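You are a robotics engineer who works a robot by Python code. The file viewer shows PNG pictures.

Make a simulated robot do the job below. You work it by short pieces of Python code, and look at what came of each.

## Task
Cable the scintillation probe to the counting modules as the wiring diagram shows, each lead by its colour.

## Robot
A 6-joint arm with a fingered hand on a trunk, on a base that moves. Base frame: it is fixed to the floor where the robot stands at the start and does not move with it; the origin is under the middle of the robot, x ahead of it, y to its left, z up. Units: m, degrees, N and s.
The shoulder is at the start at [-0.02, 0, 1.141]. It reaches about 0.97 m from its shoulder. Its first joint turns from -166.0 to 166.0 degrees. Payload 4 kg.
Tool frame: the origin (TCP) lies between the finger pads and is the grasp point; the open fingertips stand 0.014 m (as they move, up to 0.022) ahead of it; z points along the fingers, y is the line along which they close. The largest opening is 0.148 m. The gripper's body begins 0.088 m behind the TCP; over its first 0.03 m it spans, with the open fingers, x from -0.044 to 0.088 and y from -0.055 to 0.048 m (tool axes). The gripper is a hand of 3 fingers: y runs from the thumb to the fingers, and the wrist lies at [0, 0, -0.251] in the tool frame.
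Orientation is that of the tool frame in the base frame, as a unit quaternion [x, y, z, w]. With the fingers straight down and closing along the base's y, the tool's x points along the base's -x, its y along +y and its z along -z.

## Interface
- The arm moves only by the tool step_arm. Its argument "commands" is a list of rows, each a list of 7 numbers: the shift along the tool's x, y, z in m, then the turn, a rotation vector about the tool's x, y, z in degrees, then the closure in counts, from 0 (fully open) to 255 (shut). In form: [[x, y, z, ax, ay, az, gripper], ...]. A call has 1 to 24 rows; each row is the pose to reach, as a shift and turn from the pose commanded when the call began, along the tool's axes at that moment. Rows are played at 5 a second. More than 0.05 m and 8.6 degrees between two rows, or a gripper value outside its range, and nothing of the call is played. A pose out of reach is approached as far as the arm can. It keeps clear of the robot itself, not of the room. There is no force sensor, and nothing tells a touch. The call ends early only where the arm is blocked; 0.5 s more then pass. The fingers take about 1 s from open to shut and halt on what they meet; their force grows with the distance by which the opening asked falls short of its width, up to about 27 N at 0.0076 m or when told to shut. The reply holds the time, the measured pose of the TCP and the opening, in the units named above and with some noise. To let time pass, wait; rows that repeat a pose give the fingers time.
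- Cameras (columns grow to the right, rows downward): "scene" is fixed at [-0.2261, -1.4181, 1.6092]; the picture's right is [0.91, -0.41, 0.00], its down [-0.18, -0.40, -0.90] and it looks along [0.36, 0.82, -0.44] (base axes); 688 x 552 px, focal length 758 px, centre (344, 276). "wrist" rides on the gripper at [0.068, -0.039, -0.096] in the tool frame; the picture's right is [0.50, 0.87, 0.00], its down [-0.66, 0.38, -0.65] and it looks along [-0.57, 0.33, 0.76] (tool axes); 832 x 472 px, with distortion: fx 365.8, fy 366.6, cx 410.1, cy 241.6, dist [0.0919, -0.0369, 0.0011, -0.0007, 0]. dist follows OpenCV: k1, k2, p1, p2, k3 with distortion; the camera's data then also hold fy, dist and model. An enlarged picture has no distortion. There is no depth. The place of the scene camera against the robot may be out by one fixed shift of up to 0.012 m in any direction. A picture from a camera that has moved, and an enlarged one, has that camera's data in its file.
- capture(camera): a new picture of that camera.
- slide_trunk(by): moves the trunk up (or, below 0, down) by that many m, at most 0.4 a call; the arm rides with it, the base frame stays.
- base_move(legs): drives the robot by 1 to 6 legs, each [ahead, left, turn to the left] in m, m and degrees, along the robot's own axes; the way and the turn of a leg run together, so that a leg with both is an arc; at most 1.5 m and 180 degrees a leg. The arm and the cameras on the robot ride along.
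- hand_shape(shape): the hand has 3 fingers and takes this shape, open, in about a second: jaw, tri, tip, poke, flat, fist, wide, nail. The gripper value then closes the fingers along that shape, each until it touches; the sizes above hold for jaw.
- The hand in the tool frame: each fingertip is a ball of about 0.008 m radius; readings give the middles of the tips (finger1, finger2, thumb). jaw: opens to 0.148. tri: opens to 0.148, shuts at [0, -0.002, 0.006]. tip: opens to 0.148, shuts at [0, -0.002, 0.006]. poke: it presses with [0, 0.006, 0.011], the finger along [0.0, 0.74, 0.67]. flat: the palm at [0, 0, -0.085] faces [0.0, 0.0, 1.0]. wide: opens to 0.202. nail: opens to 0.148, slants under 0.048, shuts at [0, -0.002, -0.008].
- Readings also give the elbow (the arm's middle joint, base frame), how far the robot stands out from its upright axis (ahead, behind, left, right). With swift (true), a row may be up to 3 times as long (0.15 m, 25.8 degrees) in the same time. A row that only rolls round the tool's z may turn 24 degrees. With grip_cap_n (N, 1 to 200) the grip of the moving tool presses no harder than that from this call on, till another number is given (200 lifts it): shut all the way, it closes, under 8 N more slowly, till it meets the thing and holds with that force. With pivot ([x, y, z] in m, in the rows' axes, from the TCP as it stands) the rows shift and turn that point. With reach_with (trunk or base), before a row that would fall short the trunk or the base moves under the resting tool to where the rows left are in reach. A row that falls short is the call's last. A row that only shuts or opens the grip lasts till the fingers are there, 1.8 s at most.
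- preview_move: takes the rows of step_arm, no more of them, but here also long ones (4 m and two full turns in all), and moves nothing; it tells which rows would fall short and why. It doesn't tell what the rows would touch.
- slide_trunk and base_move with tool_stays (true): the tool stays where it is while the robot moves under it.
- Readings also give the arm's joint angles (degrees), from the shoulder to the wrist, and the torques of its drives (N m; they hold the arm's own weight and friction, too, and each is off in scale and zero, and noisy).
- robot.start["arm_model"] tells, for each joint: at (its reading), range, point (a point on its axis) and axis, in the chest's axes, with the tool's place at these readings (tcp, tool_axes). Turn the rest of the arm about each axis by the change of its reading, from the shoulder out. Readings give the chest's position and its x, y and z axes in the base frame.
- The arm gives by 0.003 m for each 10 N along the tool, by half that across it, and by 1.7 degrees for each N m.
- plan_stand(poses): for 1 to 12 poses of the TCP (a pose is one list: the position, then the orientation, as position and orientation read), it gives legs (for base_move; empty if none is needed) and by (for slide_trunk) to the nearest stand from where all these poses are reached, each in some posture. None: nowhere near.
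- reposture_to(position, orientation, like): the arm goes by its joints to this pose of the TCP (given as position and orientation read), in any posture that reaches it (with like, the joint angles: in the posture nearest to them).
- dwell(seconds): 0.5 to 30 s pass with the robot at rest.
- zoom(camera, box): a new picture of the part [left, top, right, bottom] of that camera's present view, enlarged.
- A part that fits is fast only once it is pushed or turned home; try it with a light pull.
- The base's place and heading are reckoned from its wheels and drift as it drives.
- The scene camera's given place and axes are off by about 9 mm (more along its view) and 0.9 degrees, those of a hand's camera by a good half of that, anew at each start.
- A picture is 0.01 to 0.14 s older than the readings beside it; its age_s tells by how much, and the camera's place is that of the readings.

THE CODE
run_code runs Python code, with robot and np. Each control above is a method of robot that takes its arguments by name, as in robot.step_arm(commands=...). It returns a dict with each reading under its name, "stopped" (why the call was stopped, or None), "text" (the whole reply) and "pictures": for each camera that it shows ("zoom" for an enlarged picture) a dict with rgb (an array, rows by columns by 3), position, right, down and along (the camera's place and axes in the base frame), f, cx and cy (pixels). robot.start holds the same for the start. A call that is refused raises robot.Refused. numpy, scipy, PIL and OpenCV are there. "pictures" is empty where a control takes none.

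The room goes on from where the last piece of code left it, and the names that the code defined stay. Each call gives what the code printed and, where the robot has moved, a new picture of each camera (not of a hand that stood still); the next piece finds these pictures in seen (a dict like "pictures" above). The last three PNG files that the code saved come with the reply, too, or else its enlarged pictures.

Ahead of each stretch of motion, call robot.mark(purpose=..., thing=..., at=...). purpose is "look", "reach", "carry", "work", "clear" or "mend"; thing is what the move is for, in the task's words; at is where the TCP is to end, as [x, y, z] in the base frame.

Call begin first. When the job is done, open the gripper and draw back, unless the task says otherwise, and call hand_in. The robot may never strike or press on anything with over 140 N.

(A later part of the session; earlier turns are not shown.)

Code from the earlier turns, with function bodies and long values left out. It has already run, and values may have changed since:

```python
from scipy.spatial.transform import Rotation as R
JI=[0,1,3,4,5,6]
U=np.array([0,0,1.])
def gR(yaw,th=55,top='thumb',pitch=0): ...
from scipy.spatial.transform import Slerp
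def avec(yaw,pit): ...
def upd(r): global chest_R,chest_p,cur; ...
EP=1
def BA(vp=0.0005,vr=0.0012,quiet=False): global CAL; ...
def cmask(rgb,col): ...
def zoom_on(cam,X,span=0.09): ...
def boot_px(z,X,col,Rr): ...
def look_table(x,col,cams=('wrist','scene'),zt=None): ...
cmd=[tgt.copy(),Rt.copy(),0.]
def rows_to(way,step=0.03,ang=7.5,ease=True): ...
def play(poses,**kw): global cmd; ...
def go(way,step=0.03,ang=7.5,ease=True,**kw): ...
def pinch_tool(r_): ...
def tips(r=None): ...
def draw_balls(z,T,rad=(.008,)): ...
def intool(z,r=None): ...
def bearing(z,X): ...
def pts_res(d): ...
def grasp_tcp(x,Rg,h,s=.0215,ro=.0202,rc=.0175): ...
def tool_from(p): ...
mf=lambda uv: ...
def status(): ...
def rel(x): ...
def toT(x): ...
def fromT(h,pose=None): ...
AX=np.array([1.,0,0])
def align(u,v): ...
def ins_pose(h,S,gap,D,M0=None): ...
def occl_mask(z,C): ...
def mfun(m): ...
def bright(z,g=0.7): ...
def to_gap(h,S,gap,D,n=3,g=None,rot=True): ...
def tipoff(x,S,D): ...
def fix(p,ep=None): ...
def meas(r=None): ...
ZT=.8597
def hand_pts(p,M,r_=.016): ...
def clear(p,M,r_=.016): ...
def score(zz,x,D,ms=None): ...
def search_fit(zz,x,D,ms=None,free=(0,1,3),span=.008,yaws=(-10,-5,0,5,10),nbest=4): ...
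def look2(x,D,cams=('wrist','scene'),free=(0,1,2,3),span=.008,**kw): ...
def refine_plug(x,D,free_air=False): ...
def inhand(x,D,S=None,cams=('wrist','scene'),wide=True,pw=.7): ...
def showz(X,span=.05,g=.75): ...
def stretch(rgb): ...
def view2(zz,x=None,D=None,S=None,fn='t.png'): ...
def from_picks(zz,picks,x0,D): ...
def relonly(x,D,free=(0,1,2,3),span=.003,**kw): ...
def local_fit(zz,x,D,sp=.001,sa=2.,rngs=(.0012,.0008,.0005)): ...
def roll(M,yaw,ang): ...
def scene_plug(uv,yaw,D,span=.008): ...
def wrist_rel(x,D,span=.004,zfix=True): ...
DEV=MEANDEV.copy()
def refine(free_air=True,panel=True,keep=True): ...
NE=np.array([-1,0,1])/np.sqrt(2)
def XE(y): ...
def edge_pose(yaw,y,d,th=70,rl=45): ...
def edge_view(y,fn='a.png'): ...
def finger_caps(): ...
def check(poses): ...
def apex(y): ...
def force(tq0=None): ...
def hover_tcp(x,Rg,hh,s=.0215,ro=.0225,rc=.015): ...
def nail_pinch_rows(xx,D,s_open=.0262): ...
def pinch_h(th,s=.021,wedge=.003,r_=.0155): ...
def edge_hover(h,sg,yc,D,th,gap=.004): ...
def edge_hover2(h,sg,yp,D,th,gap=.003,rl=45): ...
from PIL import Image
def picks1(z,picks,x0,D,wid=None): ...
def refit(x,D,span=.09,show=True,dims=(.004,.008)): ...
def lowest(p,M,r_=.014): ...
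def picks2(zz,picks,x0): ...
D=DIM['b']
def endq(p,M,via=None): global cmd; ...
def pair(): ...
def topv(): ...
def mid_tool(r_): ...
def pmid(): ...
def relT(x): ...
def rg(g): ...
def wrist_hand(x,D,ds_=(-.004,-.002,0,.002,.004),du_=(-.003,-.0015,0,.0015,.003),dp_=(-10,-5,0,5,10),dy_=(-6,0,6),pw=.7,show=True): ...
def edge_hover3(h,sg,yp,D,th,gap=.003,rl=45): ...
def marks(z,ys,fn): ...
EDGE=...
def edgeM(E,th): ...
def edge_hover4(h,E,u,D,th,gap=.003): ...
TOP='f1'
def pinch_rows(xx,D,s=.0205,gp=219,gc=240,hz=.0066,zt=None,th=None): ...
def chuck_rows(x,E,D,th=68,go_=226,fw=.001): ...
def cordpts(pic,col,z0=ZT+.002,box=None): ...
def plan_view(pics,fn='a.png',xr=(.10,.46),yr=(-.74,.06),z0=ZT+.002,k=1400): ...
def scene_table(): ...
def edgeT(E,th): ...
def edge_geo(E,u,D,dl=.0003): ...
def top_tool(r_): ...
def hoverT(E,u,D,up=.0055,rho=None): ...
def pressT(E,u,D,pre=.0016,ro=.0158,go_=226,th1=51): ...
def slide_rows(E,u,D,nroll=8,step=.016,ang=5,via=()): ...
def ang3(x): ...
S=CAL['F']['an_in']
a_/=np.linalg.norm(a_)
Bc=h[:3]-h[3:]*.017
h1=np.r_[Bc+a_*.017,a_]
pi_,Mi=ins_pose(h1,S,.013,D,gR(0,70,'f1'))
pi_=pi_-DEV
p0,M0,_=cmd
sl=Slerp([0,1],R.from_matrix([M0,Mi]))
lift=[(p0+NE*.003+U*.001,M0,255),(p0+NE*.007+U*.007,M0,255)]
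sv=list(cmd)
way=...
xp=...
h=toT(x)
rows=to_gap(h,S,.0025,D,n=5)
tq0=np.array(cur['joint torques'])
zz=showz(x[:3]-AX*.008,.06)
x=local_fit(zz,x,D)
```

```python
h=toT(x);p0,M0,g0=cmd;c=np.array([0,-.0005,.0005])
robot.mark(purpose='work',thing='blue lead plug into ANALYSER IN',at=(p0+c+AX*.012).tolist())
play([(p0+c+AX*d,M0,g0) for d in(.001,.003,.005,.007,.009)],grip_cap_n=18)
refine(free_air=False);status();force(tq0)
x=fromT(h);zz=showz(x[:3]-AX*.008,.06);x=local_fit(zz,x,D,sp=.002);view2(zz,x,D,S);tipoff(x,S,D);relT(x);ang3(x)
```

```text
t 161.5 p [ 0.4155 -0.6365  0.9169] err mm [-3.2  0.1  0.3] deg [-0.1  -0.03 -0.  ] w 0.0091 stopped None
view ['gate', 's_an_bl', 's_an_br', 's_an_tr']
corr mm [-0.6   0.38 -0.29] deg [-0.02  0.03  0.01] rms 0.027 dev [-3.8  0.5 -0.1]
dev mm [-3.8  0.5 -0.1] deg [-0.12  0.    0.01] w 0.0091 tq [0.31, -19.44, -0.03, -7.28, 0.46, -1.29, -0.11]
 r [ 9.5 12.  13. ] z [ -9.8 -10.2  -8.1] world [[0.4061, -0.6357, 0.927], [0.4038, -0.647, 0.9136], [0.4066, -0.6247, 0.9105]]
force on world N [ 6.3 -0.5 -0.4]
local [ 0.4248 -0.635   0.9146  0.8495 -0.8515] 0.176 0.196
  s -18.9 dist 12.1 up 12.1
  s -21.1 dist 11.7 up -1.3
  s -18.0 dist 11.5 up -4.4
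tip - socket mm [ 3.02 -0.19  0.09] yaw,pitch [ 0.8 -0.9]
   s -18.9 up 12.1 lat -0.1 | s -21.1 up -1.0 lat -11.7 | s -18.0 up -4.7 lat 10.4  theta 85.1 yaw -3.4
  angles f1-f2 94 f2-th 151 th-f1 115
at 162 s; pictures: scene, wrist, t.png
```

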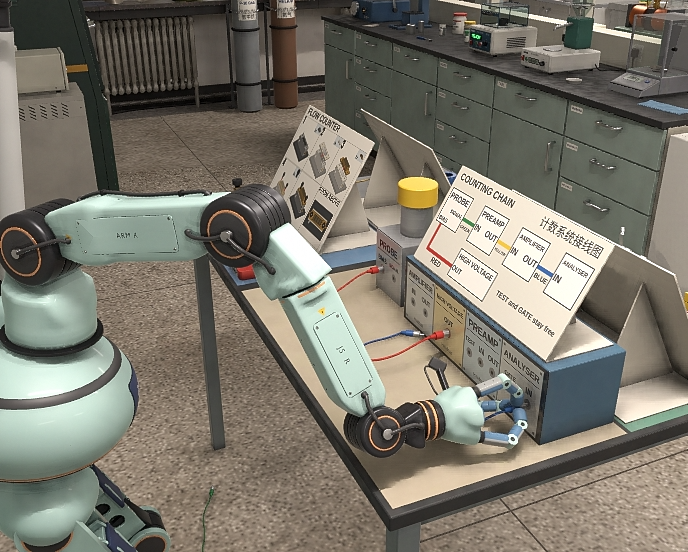

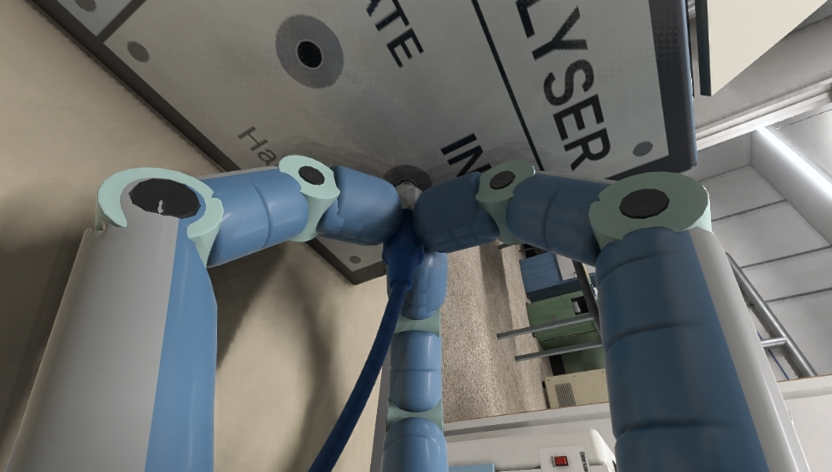

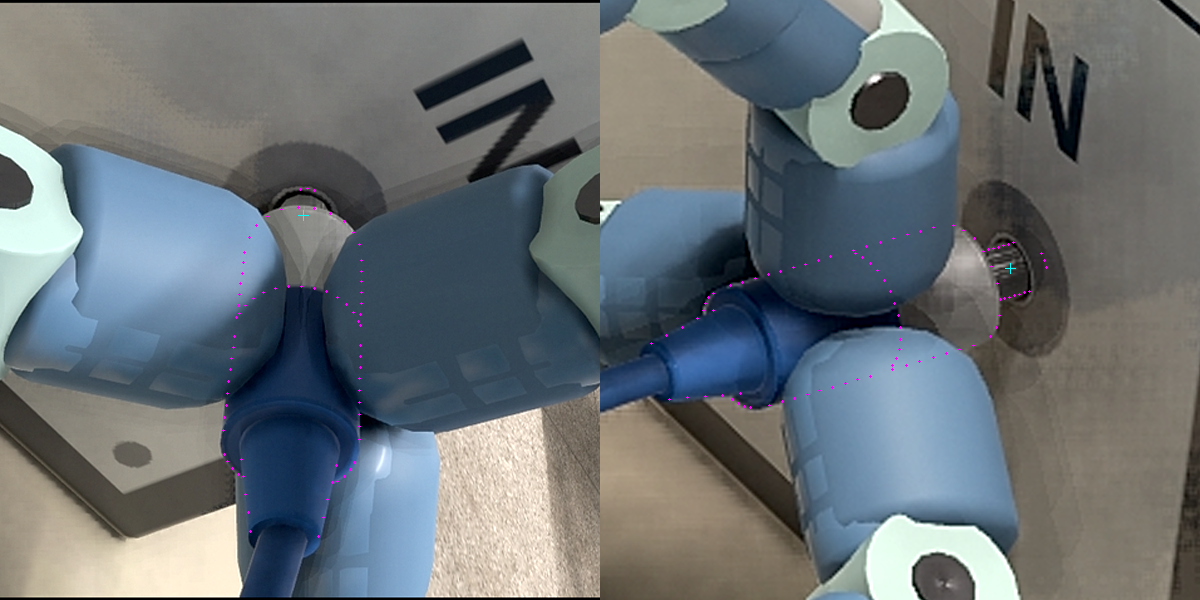

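```python
h=toT(x);p0,M0,g0=cmd
play([(p0+AX*d,M0,g0) for d in(.002,.004,.006,.008,.0102)],grip_cap_n=18)
refine(free_air=False);status();force(tq0)
x=fromT(h);zz=showz(x[:3]-AX*.008,.06);x=local_fit(zz,x,D,sp=.002);view2(zz,None,D,S);tipoff(x,S,D);relT(x);ang3(x)
```

```text
t 162.7 p [ 0.4219 -0.637   0.9175] err mm [-6.9 -0.4  0.9] deg [-0.12  0.03  0.01] w 0.0103 stopped None
view ['gate', 's_an_bl', 's_an_br', 's_an_tr']
corr mm [-0.02  0.68 -0.89] deg [-0.02  0.06  0.01] rms 0.041 dev [-7.   0.3 -0.1]
dev mm [-7.   0.3 -0.1] deg [-0.14  0.09  0.02] w 0.0103 tq [-2.31, -20.03, 0.02, -9.99, 0.67, -1.41, -0.07]
 r [ 9.5 12.  13.4] z [ -9.8 -10.2  -8.8] world [[0.4131, -0.6359, 0.927], [0.4109, -0.6472, 0.9136], [0.413, -0.6242, 0.911]]
force on world N [15.  -1.9 -0.8]
local [ 0.4313 -0.6347  0.9146  1.3104 -0.827 ] 0.166 0.177
  s -18.4 dist 12.2 up 12.2
  s -20.7 dist 12.1 up -1.3
  s -18.0 dist 11.6 up -3.9
tip - socket mm [9.49 0.17 0.06] yaw,pitch [ 1.3 -0.8]
   s -18.4 up 12.2 lat -0.5 | s -20.7 up -1.0 lat -12.0 | s -18.0 up -4.2 lat 10.8  theta 85.0 yaw -3.8
  angles f1-f2 92 f2-th 154 th-f1 113
at 163 s; pictures: scene, wrist, t.png
```

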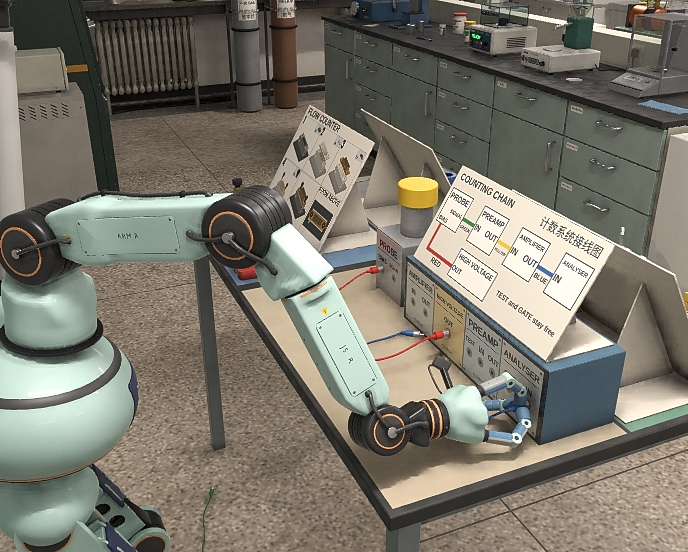

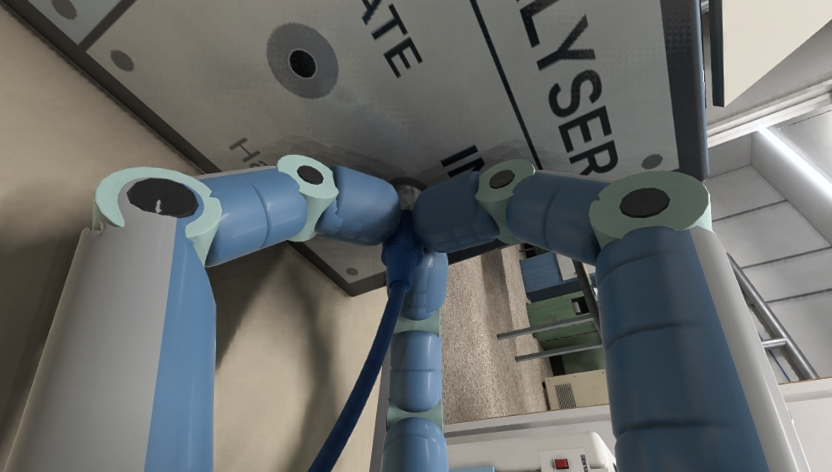

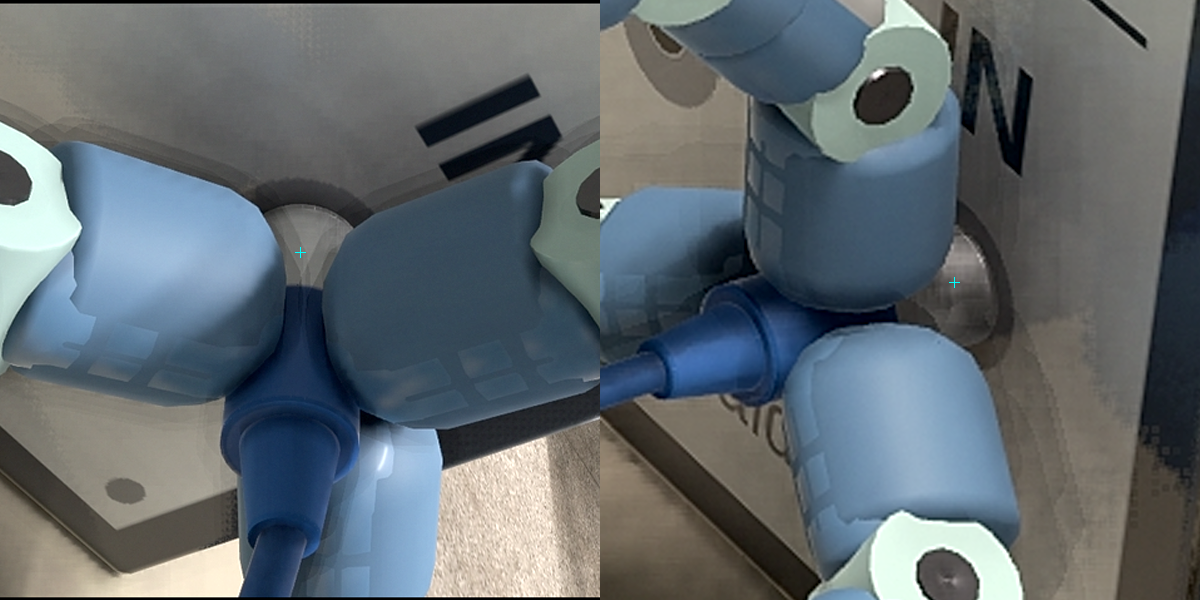

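```python
h=toT(x);pb,Mb,_=cmd
robot.mark(purpose='work',thing='blue lead plug in ANALYSER IN (light pull)',at=(pb-AX*.0072).tolist())
play([(pb-AX*.004,Mb,255),(pb-AX*.0072,Mb,255)])
refine(free_air=False);status();force(tq0)
x=fromT(h);zz=showz(x[:3]-AX*.008,.06);x=local_fit(zz,x,D,sp=.002);view2(zz,None,D,S);tipoff(x,S,D)
xfar=scene_plug((413,333),-30,D)
plan_view([scene_table()],'b.png')
```

```text
t 163.7 p [ 0.4209 -0.6359  0.9154] err mm [-0.7  0.7 -1.3] deg [-0.11 -0.07  0.  ] w 0.0092 stopped None
view ['gate', 's_an_bl', 's_an_br', 's_an_tr']
corr mm [0.21 0.02 1.28] deg [-0.06  0.03  0.01] rms 0.048 dev [-0.5  0.7  0. ]
dev mm [-0.5  0.7  0. ] deg [-0.17 -0.04  0.02] w 0.0092 tq [2.88, -18.09, -0.18, -5.45, 0.17, -1.14, -0.05]
 r [ 9.8 12.2 12.8] z [-8.5 -8.5 -8.5] world [[0.4136, -0.6363, 0.9273], [0.4118, -0.6471, 0.9137], [0.4126, -0.624, 0.9118]]
force on world N [-1.   0.5 -0.4]
local [ 0.4313 -0.6346  0.9147  0.4666 -0.8025] 0.16 0.173
  s -17.9 dist 12.5 up 12.4
  s -19.6 dist 12.4 up -1.2
  s -18.6 dist 11.2 up -3.1
tip - socket mm [9.53 0.1  0.12] yaw,pitch [ 0.5 -0.8]
fit [  0.4242  -0.3011   0.8658 -37.0683   0.    ] score 0.3
at 164 s; pictures: scene, wrist, t.png, a.png, b.png
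```

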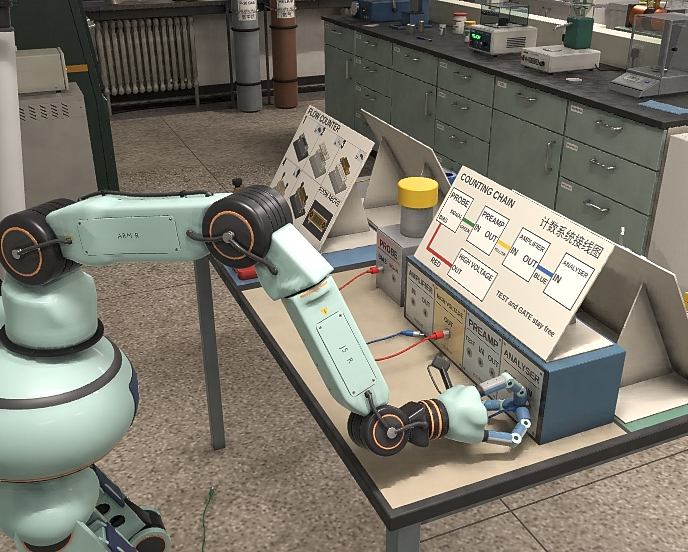

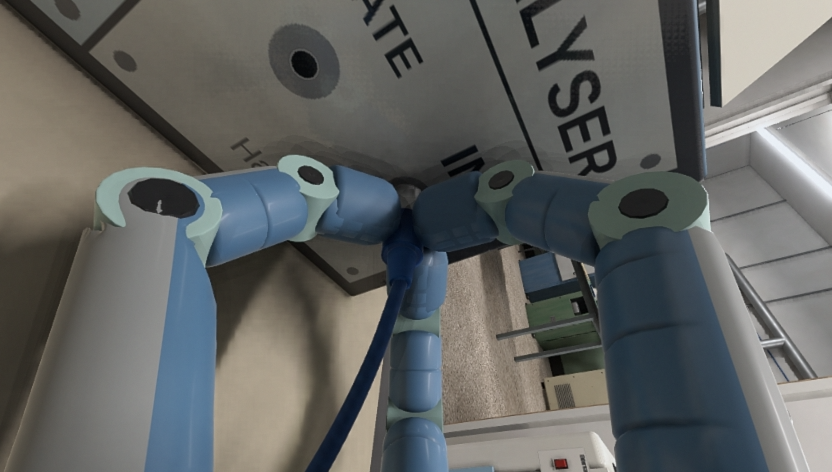

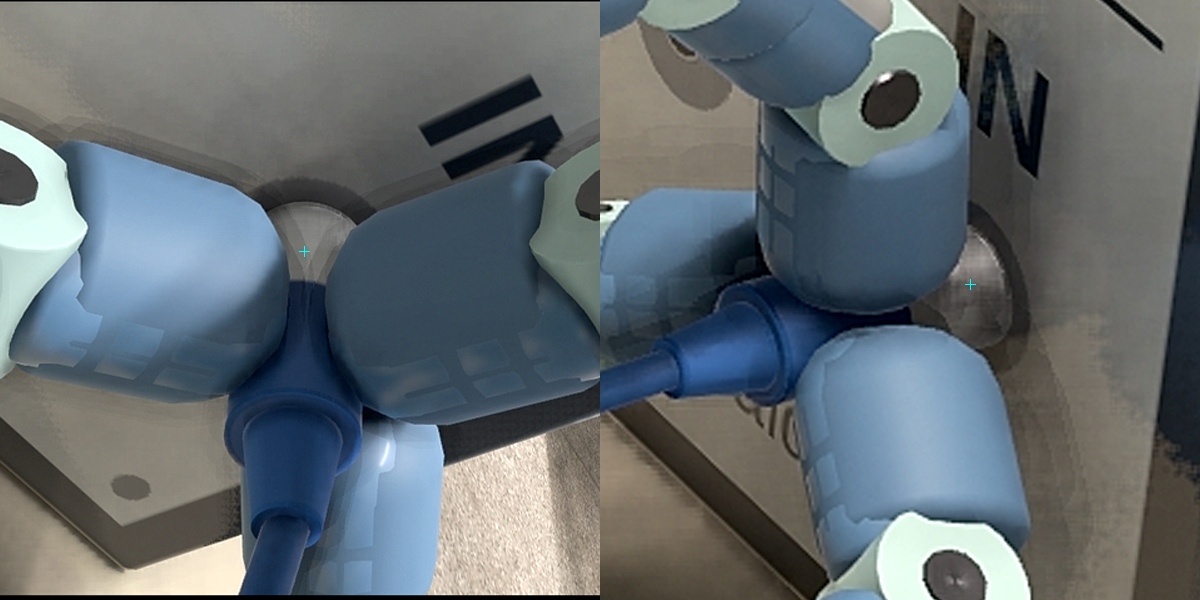

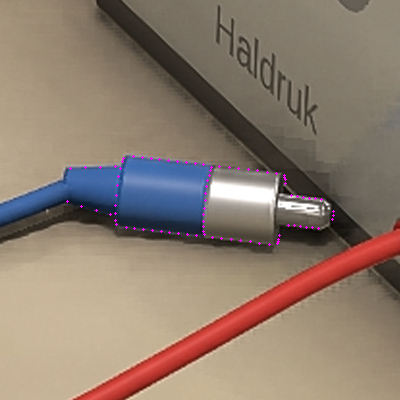

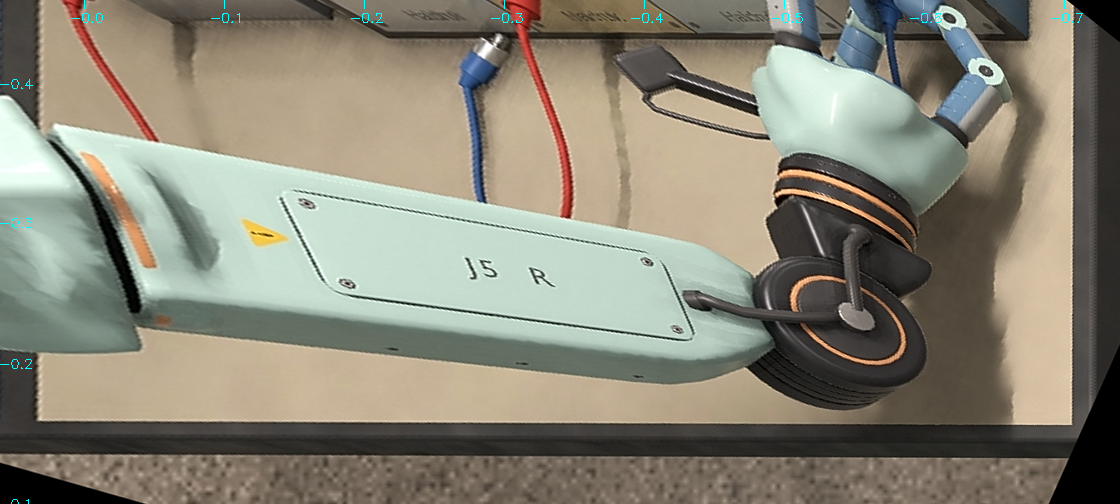

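```python
play([(pb-AX*.0082,Mb,255),(pb-AX*.0075,Mb,228),(pb-AX*.010,Mb,206),(pb-AX*.022+U*.005,Mb,206)])
Rd=gR(0,42,TOP);PD=np.array([.366,-.279,ZT+.030]);t=PD-Rd@np.r_[mid_tool(.005)[:2],-.006]-DEV
sl=Slerp([0,1],R.from_matrix([Mb,Rd]))
way=[(pb+[-.05,.004,.04],sl(.15).as_matrix(),206),(np.array([.355,-.42,.975]),sl(.7).as_matrix(),235),(t+[-.003,-.015,.04],sl(.98).as_matrix(),255),(t,Rd,255)]
rows=rows_to(way,step=.035,ang=7);check(rows);print(len(rows),[clear(p,M,.02) for p,M,g in rows if clear(p,M,.02)])
robot.mark(purpose='reach',thing='blue lead (cord behind the far plug, to draw it clear of the crate)',at=t.tolist())
play(rows)
refine();status()
zs=zoom_on('scene',S,.08);Image.fromarray(zs['rgb']).save('b.png')
plan_view([scene_table(),fix(robot.capture(camera='wrist')['pictures']['wrist'],EP)],'t.png',xr=(.2,.46),yr=(-.5,-.1),k=2000)
```

```text
t 165.4 p [ 0.4058 -0.6348  0.9229] err mm [-1.1  1.8  1.2] deg [-0.12 -0.   -0.07] w 0.0284 stopped None
end q [ 10.  36. 118. -19. -24.  71.] margin [115.  59.  25. 107.  50.  83.] min|j6| 22.0 max step 6.0
14 []
t 168.6 p [ 0.3727 -0.2782  0.8868] err mm [-0.5  1.7 -0.2] deg [ 0.27 -0.    0.01] w 0.0 stopped None
view ['amp_out']
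dev mm [-1.1  1.1 -0.1] deg [ 0.27 -0.    0.01] w 0.0 tq [1.39, -14.44, 0.09, -4.53, -0.1, -0.91, -0.01]
 r [6.  6.6 6. ] z [-7.1 -8.2 -8.2] world [[0.3717, -0.2787, 0.8962], [0.3637, -0.2842, 0.8904], [0.3643, -0.2737, 0.891]]
at 169 s; pictures: scene, wrist, b.png, t.png
```

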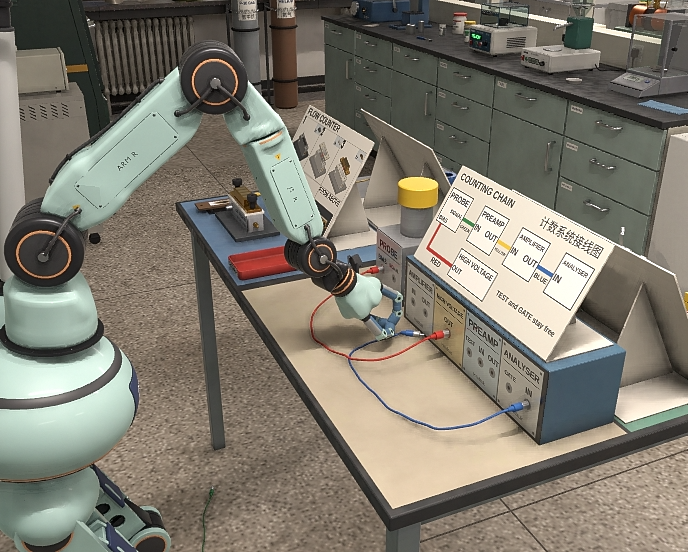

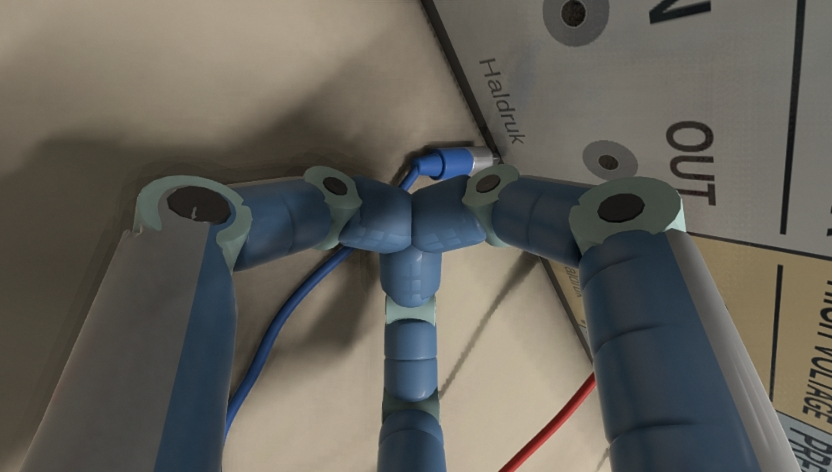

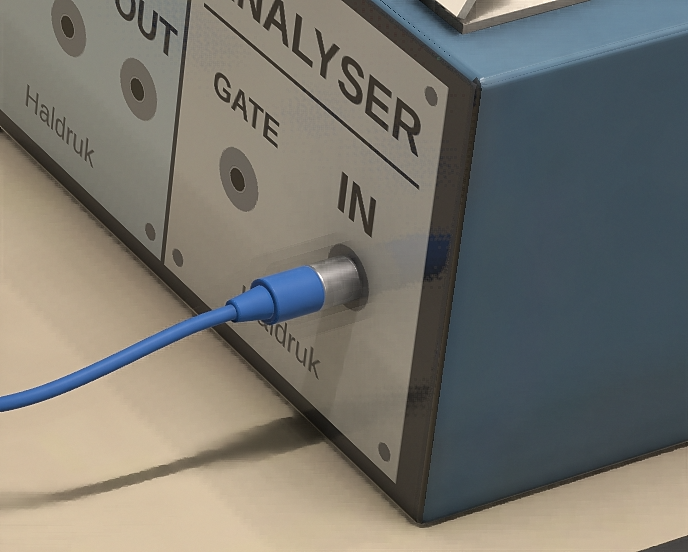

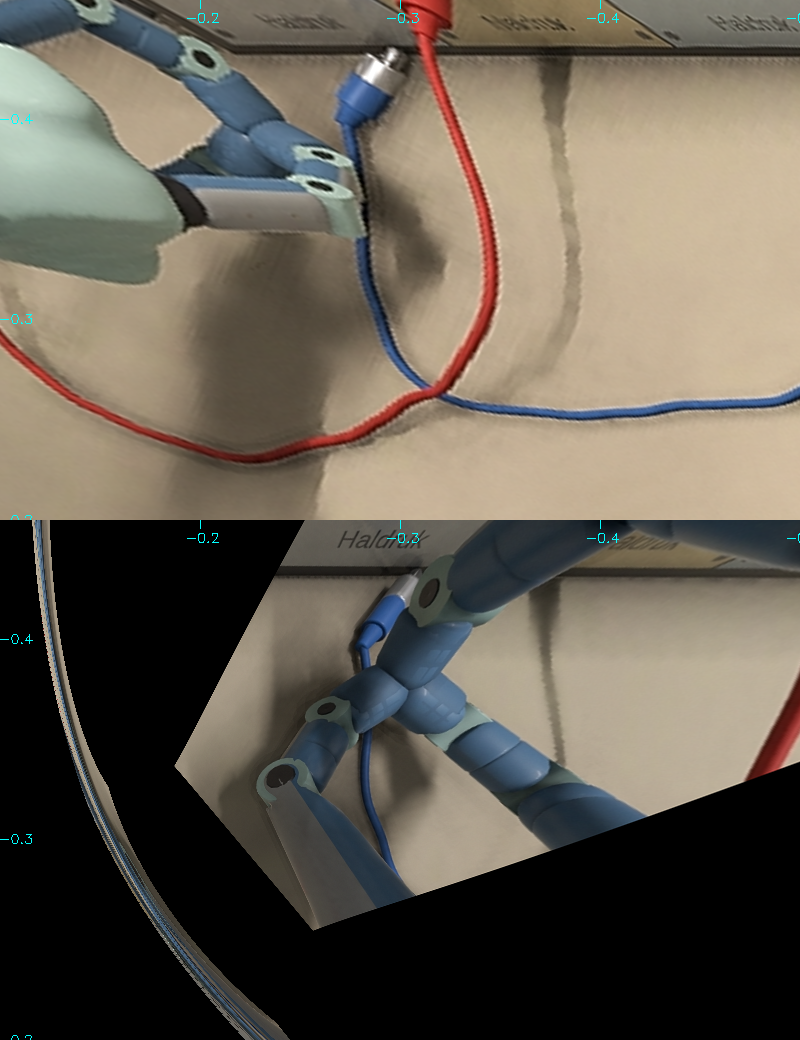

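```python
mid,lat=pmid();p0,M0,_=cmd;tq0=np.array(cur['joint torques'])
d=np.array([.365,-.282,ZT+.0094])-mid;p1=p0+d;print(d)
robot.mark(purpose='work',thing='blue lead (draw the far plug clear of the crate)',at=(p1+[-.055,.012,0]).tolist())
play([(p1+U*.010,M0,255),(p1+U*.003,M0,255),(p1,M0,255)]+[(p1+np.array([-.055,.012,0])*u,M0,255) for u in(.12,.34,.6,.85,1)],grip_cap_n=6)
refine(free_air=False);status();force(tq0)
plan_view([scene_table(),fix(robot.capture(camera='wrist')['pictures']['wrist'],EP)],'t.png',xr=(.2,.46),yr=(-.5,-.1),k=2000)
```

```text
[ 0.001  -0.0031 -0.0216]
t 170.5 p [ 0.3193 -0.2698  0.8662] err mm [0.1 1.2 0.8] deg [ 0.17 -0.13  0.05] w 0.0 stopped None
view ['amp_out', 'test', 's_amp_br']
corr mm [-0.16 -0.31  0.88] deg [-0.07 -0.02 -0.  ] rms 0.059 dev [0.  0.8 1.8]
dev mm [0.  0.8 1.8] deg [ 0.1  -0.15  0.05] w 0.0 tq [1.37, -9.22, -0.01, 0.63, -0.12, 1.38, -0.08]
 r [7.3 5.2 6. ] z [-8.4 -7.7 -8.2] world [[0.319, -0.2705, 0.8783], [0.3123, -0.275, 0.8714], [0.3114, -0.265, 0.8713]]
force on world N [-6.7  0.2 -6.3]
at 171 s; pictures: scene, wrist, t.png
```

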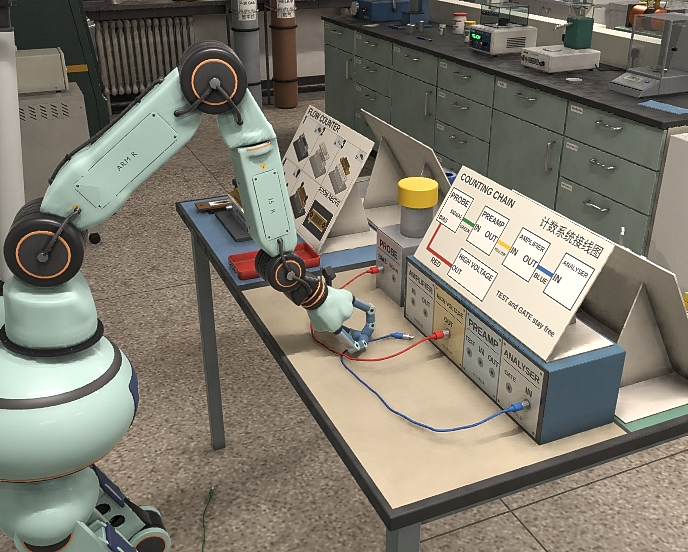

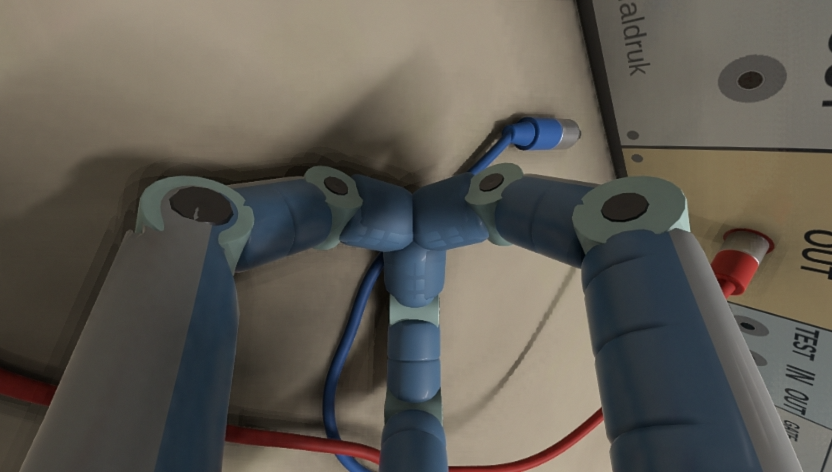

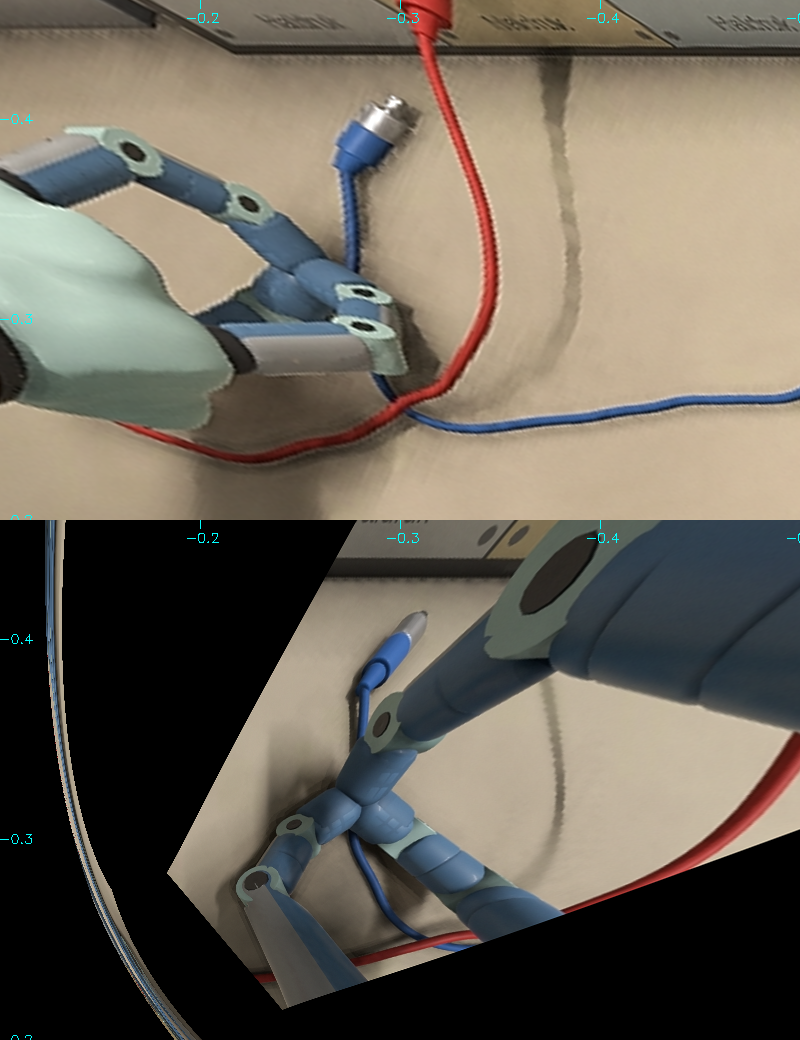

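```python
xfar=look2(np.r_[.400,-.299,ZT+D['R'],-40,0],D,span=.006)
for th in(30,36):
  for dy in(0,10,18):
    Rg=gR(xfar[3]+dy,th,'f1');t=hover_tcp(xfar,Rg,.009,s=.022);print(th,dy,clear(t+DEV,Rg,.016),clear(t+DEV,Rg,.021))
```

```text
fit [  0.4003  -0.3015   0.8656 -39.142    0.    ] score 0.289
  s -82.7 dist 30.1 up 12.7
  s -85.0 dist 35.4 up 5.8
  s -92.0 dist 28.3 up 5.6
30 0 {'f1tip': 16, 'f1k1': 9, 'f1k2': 6, 'thtip': 24, 'thk1': 21, 'cam': -4} {'f1tip': 13, 'f1k1': 5, 'f1k2': 5, 'thtip': 23, 'thk1': 20, 'cam': -4}
30 10 {'f1tip': 14, 'f1k1': 6, 'f1k2': 4, 'cam': -4} {'f1tip': 10, 'f1k1': 3, 'f1k2': 2, 'cam': -4}
30 18 {'f1tip': 12, 'f1k1': 5, 'f1k2': 2, 'cam': 5} {'f1tip': 8, 'f1k1': 1, 'f1k2': 1, 'cam': 5}
36 0 {'f1tip': 16, 'f1k1': 10, 'f1k2': 11, 'thtip': 23, 'thk1': 21, 'cam': -4} {'f1tip': 13, 'f1k1': 7, 'f1k2': 9, 'thtip': 22, 'thk1': 20, 'cam': -4}
36 10 {'f1tip': 14, 'f1k1': 8, 'f1k2': 9, 'thtip': 24, 'cam': 6} {'f1tip': 10, 'f1k1': 5, 'f1k2': 7, 'thtip': 24, 'cam': 6}
36 18 {'f1tip': 12, 'f1k1': 7, 'f1k2': 8, 'cam': 16} {'f1tip': 8, 'f1k1': 4, 'f1k2': 6, 'cam': 16}
at 171 s; pictures: t.png
```

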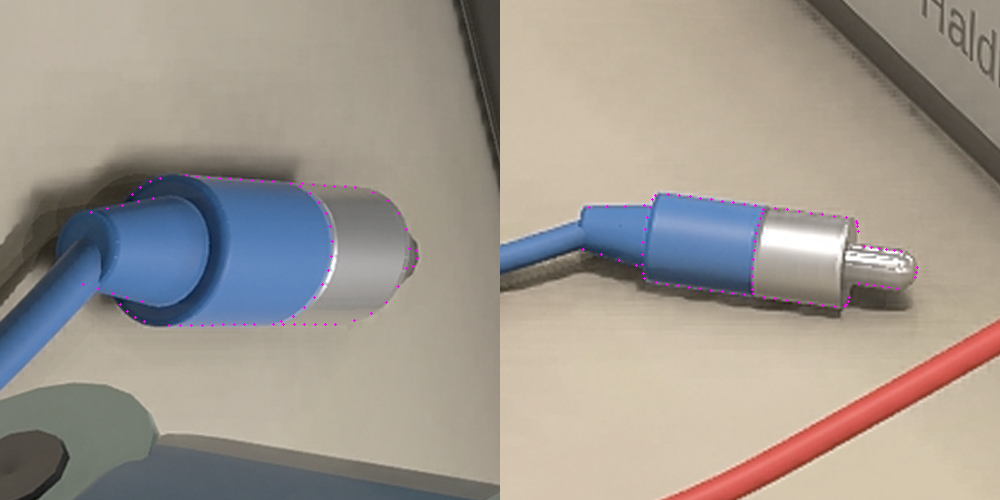

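```python
xfar[2]=ZT+D['R']
Rg=gR(xfar[3]+18,33,'f1');Bp=xfar[:3]-avec(xfar[3],0)*.0218
t=Bp-Rg@mid_tool(.015);t[2]=ZT+.024-(Rg@mid_tool(.019))[2];t-=DEV
p0,M0,_=cmd
way=[(p0+[.004,0,.012],M0,240),(t+[-.02,.004,.004],Rg,214),(t,Rg,214)]
rows=rows_to(way,step=.02,ang=6);check(rows);print(len(rows),clear(t+DEV,Rg,.019))
E=EDGE['front+'];YP=-.215
pa,Ma=hoverT(E,YP,D,rho=0)
w2=way+[(np.array([.345,-.235,.868]),gR(25,33,TOP),240),(np.array([.285,-.195,.876]),gR(65,33,TOP),240),(np.array([.22,-.195,.876]),gR(88,33,TOP),240),(pa,Ma,240)]
Q=check(rows_to(w2)+[hoverT(E,YP,D,rho=r_)+(240,) for r_ in(8,16,24,33)]+pressT(E,YP,D,th1=54));print(np.round(Q[::2][:,JI]).tolist())
```

```text
end q [  5.  38. 107.  65.  -9.   9.] margin [154.  80.  20.  99.  84. 106.] min|j6| 9.0 max step 23.0
7 {'f1tip': 10, 'f1k1': 4, 'f1k2': 4, 'cam': 11}
end q [  33.   48.  128. -101.  -64.   19.] margin [131.  70.   4.  35.  51.  68.] min|j6| 7.0 max step 39.0
[[9.0, 34.0, 127.0, -11.0, -29.0, 65.0], [6.0, 34.0, 119.0, 13.0, -16.0, 54.0], [5.0, 38.0, 107.0, 65.0, -9.0, 9.0], [7.0, 38.0, 109.0, -1.0, -7.0, 62.0], [9.0, 38.0, 112.0, -45.0, -12.0, 93.0], [11.0, 37.0, 115.0, -67.0, -19.0, 100.0], [12.0, 37.0, 115.0, -85.0, -25.0, 103.0], [13.0, 37.0, 114.0, -99.0, -31.0, 104.0], [14.0, 37.0, 113.0, -111.0, -36.0, 102.0], [16.0, 37.0, 113.0, -121.0, -42.0, 98.0], [16.0, 36.0, 114.0, -129.0, -45.0, 91.0], [19.0, 34.0, 122.0, -127.0, -43.0, 84.0], [22.0, 33.0, 131.0, -112.0, -39.0, 61.0], [26.0, 34.0, 139.0, -85.0, -43.0, 23.0], [28.0, 37.0, 142.0, -74.0, -50.0, 4.0], [28.0, 38.0, 142.0, -74.0, -50.0, 4.0], [32.0, 45.0, 133.0, -93.0, -58.0, 15.0]]
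at 171 s; pictures: none, as the robot has not moved
```

```python
rows=rows_to(way,step=.016,ang=4)
robot.mark(purpose='reach',thing='blue lead plug (far end)',at=t.tolist())
play(rows)
refine();status()
xfar=look2(xfar,D,span=.006)
zs=zoom_on('scene',tips()[0]+[.02,0,.01],.12);Image.fromarray(zs['rgb']).save('b.png')
```

```text
t 172.9 p [ 0.3934 -0.2914  0.8811] err mm [-1.5  1.2 -0.7] deg [ 0.01 -0.06 -0.02] w 0.0229 stopped None
view []
dev mm [-1.3  1.  -0.2] deg [ 0.01 -0.06 -0.02] w 0.0229 tq [0.56, -14.86, -0.03, -5.98, -0.17, -0.5, -0.04]
 r [19.3 19.4 20.3] z [-7.8 -8.2 -7.6] world [[0.4044, -0.2965, 0.8987], [0.3758, -0.3028, 0.8833], [0.3887, -0.2705, 0.8828]]
fit [  0.405   -0.2972   0.8651 -36.9495   0.    ] score 0.138
  s -0.9 dist 33.6 up 33.6
  s -19.9 dist 28.6 up 18.2
  s -29.1 dist 21.1 up 17.7
at 173 s; pictures: scene, wrist, t.png, b.png
```

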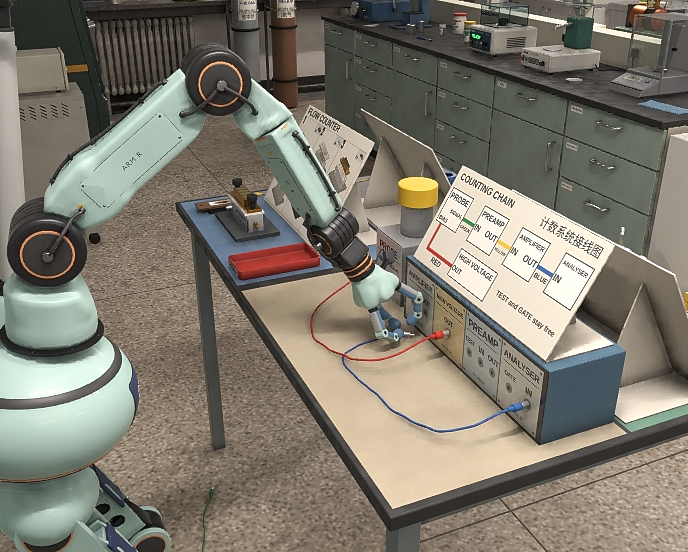

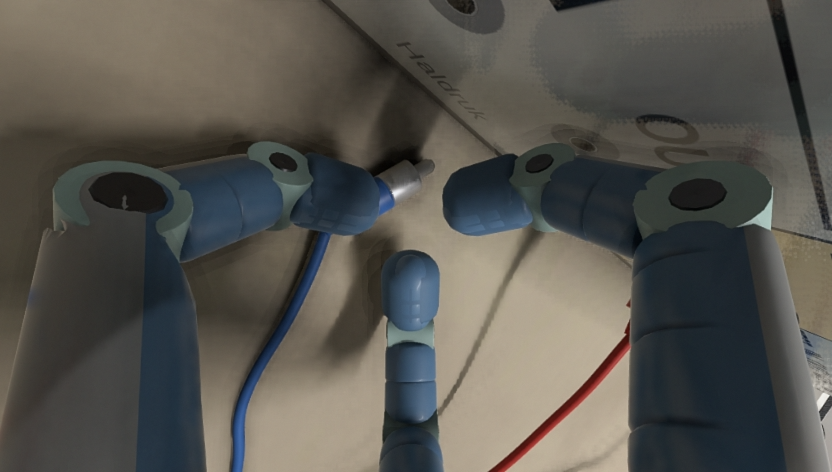

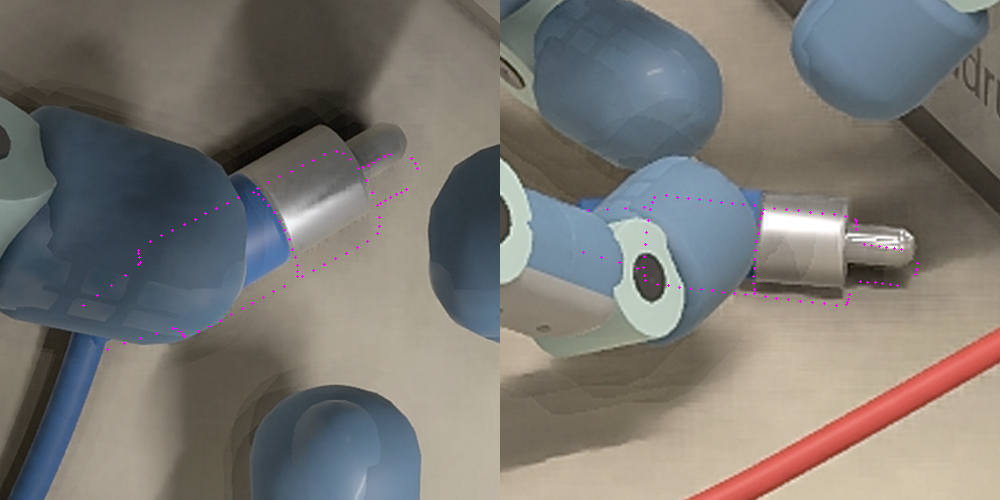

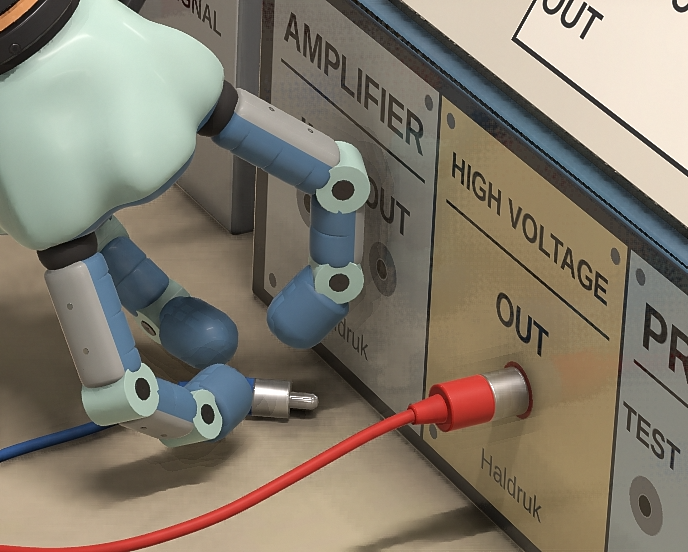

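```python
xfar=look2(np.r_[.4065,-.2935,ZT+D['R'],-35,0],D,span=.003)
Bp=xfar[:3]-avec(xfar[3],0)*.036;p,M=meas();dev=p-cmd[0];M0=cmd[1]
def P_(r_,hh):
    q=Bp-M@mid_tool(.011);q[2]=ZT+hh-(M@mid_tool(r_))[2];return q-dev
rows=[(P_(.019,.019),M0,214),(P_(.018,.0125),M0,218),(P_(.016,.0090),M0,226),(P_(.012,.0082),M0,240),(P_(.011,.0082),M0,252)]
print(clear(rows[1][0]+dev,M0,.018))
robot.mark(purpose='reach',thing='blue lead plug (by its boot)',at=rows[-1][0].tolist())
play(rows,grip_cap_n=6);refine(free_air=False);status()
zz=showz(Bp+avec(xfar[3],0)*.012,.07);view2(zz,xfar,D,fn='a.png')
```

```text
fit [  0.4069  -0.2935   0.8655 -32.4304   0.    ] score 0.197
  s -0.5 dist 33.3 up 33.1
  s -21.2 dist 30.3 up 17.7
  s -27.7 dist 19.7 up 17.2
{'f1tip': 19, 'f1k1': 13, 'f1k2': 13, 'cam': 22}
t 174.6 p [ 0.3851 -0.278   0.8656] err mm [-1.4  0.5  1.6] deg [-0.02 -0.27 -0.09] w 0.0122 stopped None
view ['amp_out', 's_amp_br']
corr mm [-0.26 -0.21  0.04] deg [ 0.01 -0.01  0.01] rms 0.066 dev [-1.6  0.3  1.7]
dev mm [-1.6  0.3  1.7] deg [-0.01 -0.29 -0.09] w 0.0122 tq [0.53, -13.01, -0.06, -3.57, -0.15, 0.07, -0.01]
 r [10.7 11.7 12.7] z [-10.5  -8.8 -10.2] world [[0.3881, -0.2783, 0.8803], [0.3724, -0.2845, 0.87], [0.379, -0.2639, 0.8709]]
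at 175 s; pictures: scene, wrist, t.png, a.png
```

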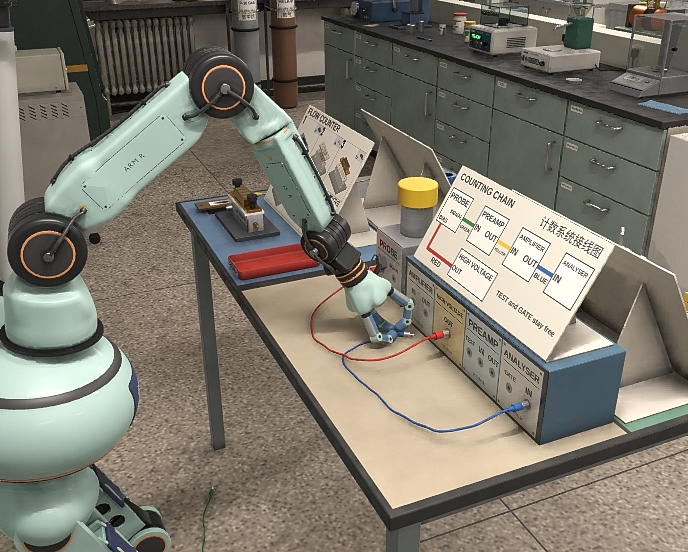

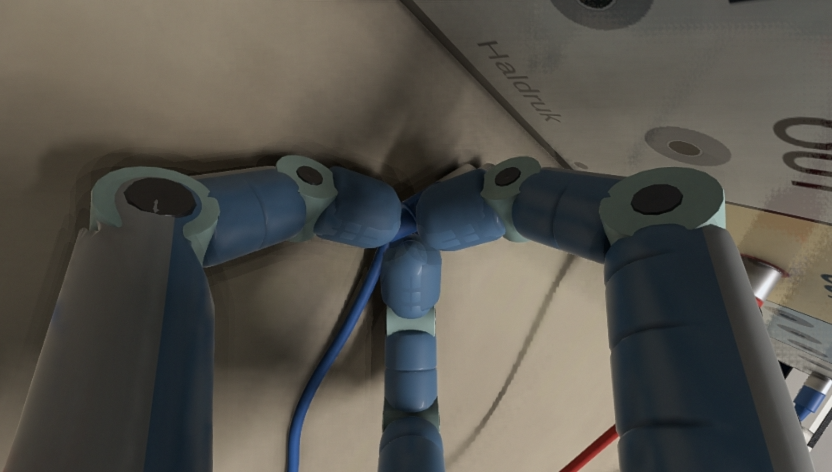

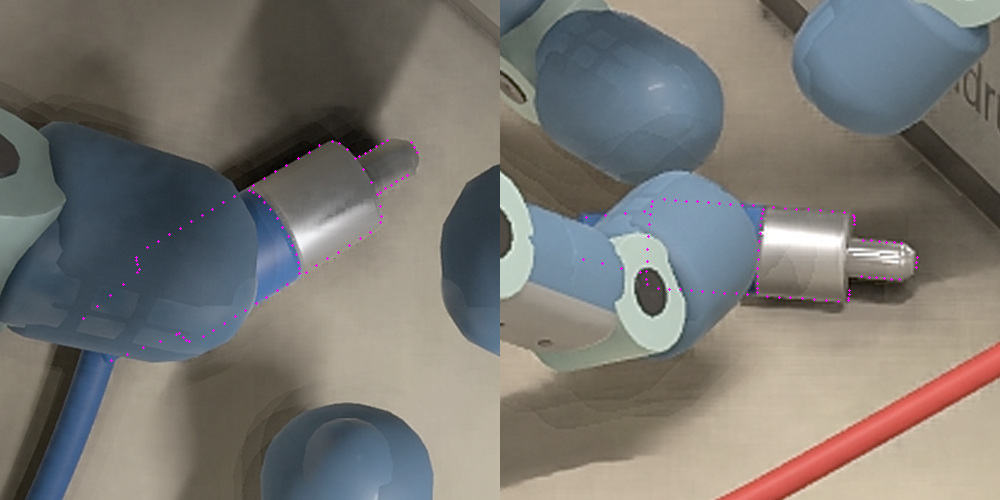

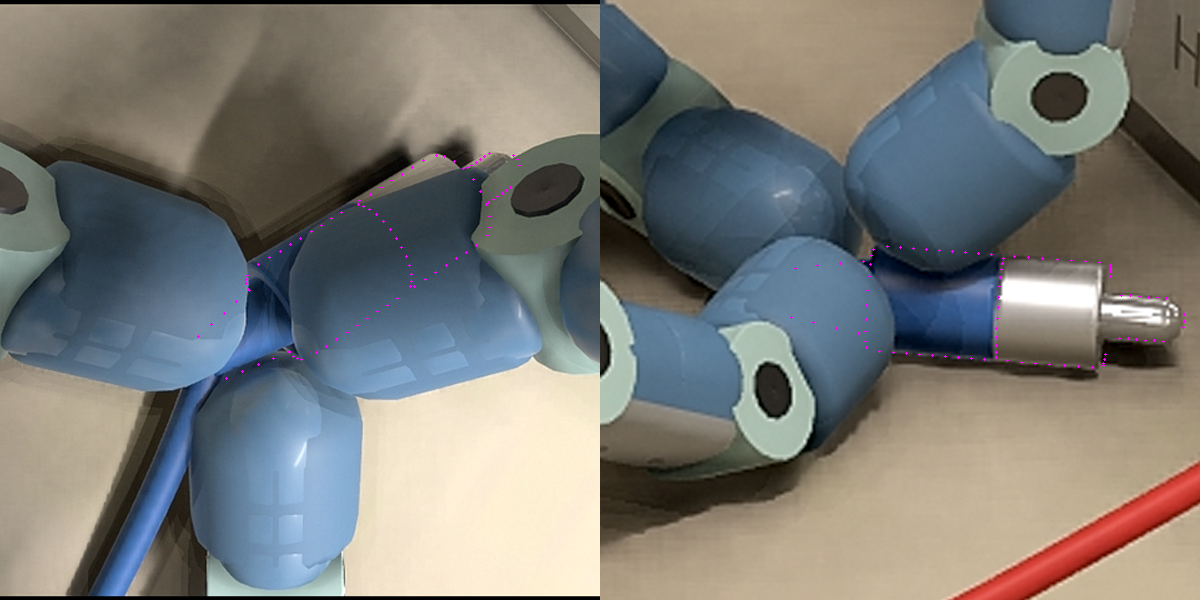

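```python
p0,M0,g0=cmd;dv=-avec(xfar[3],0)*.06
robot.mark(purpose='work',thing='blue lead plug (draw it clear of the crate)',at=(p0+dv).tolist())
play([(p0+U*.0012+dv*u,M0,g0) for u in(.04,.17,.38,.62,.85,1)])
refine(free_air=False);status()
x_=xfar.copy();x_[:3]+=dv
zz=showz(x_[:3],.11);view2(zz,x_,D,fn='a.png')
```

```text
t 176.2 p [ 0.3353 -0.2455  0.865 ] err mm [-0.5  0.8 -0.2] deg [ 0.01 -0.2  -0.01] w 0.0061 stopped None
view ['s_amp_br', 's_hv_br', 's_pre_bl']
corr mm [-0.34  0.37  0.37] deg [-0.03 -0.   -0.01] rms 0.016 dev [-0.8  1.1  0.2]
dev mm [-0.8  1.1  0.2] deg [-0.02 -0.2  -0.02] w 0.0061 tq [0.69, -13.49, -0.04, -4.49, -0.11, -0.38, -0.07]
 r [ 9.1  8.6 10.4] z [-10.2  -8.4  -8.7] world [[0.3369, -0.246, 0.879], [0.3253, -0.25, 0.8707], [0.3293, -0.2336, 0.8696]]
at 176 s; pictures: scene, wrist, a.png
```

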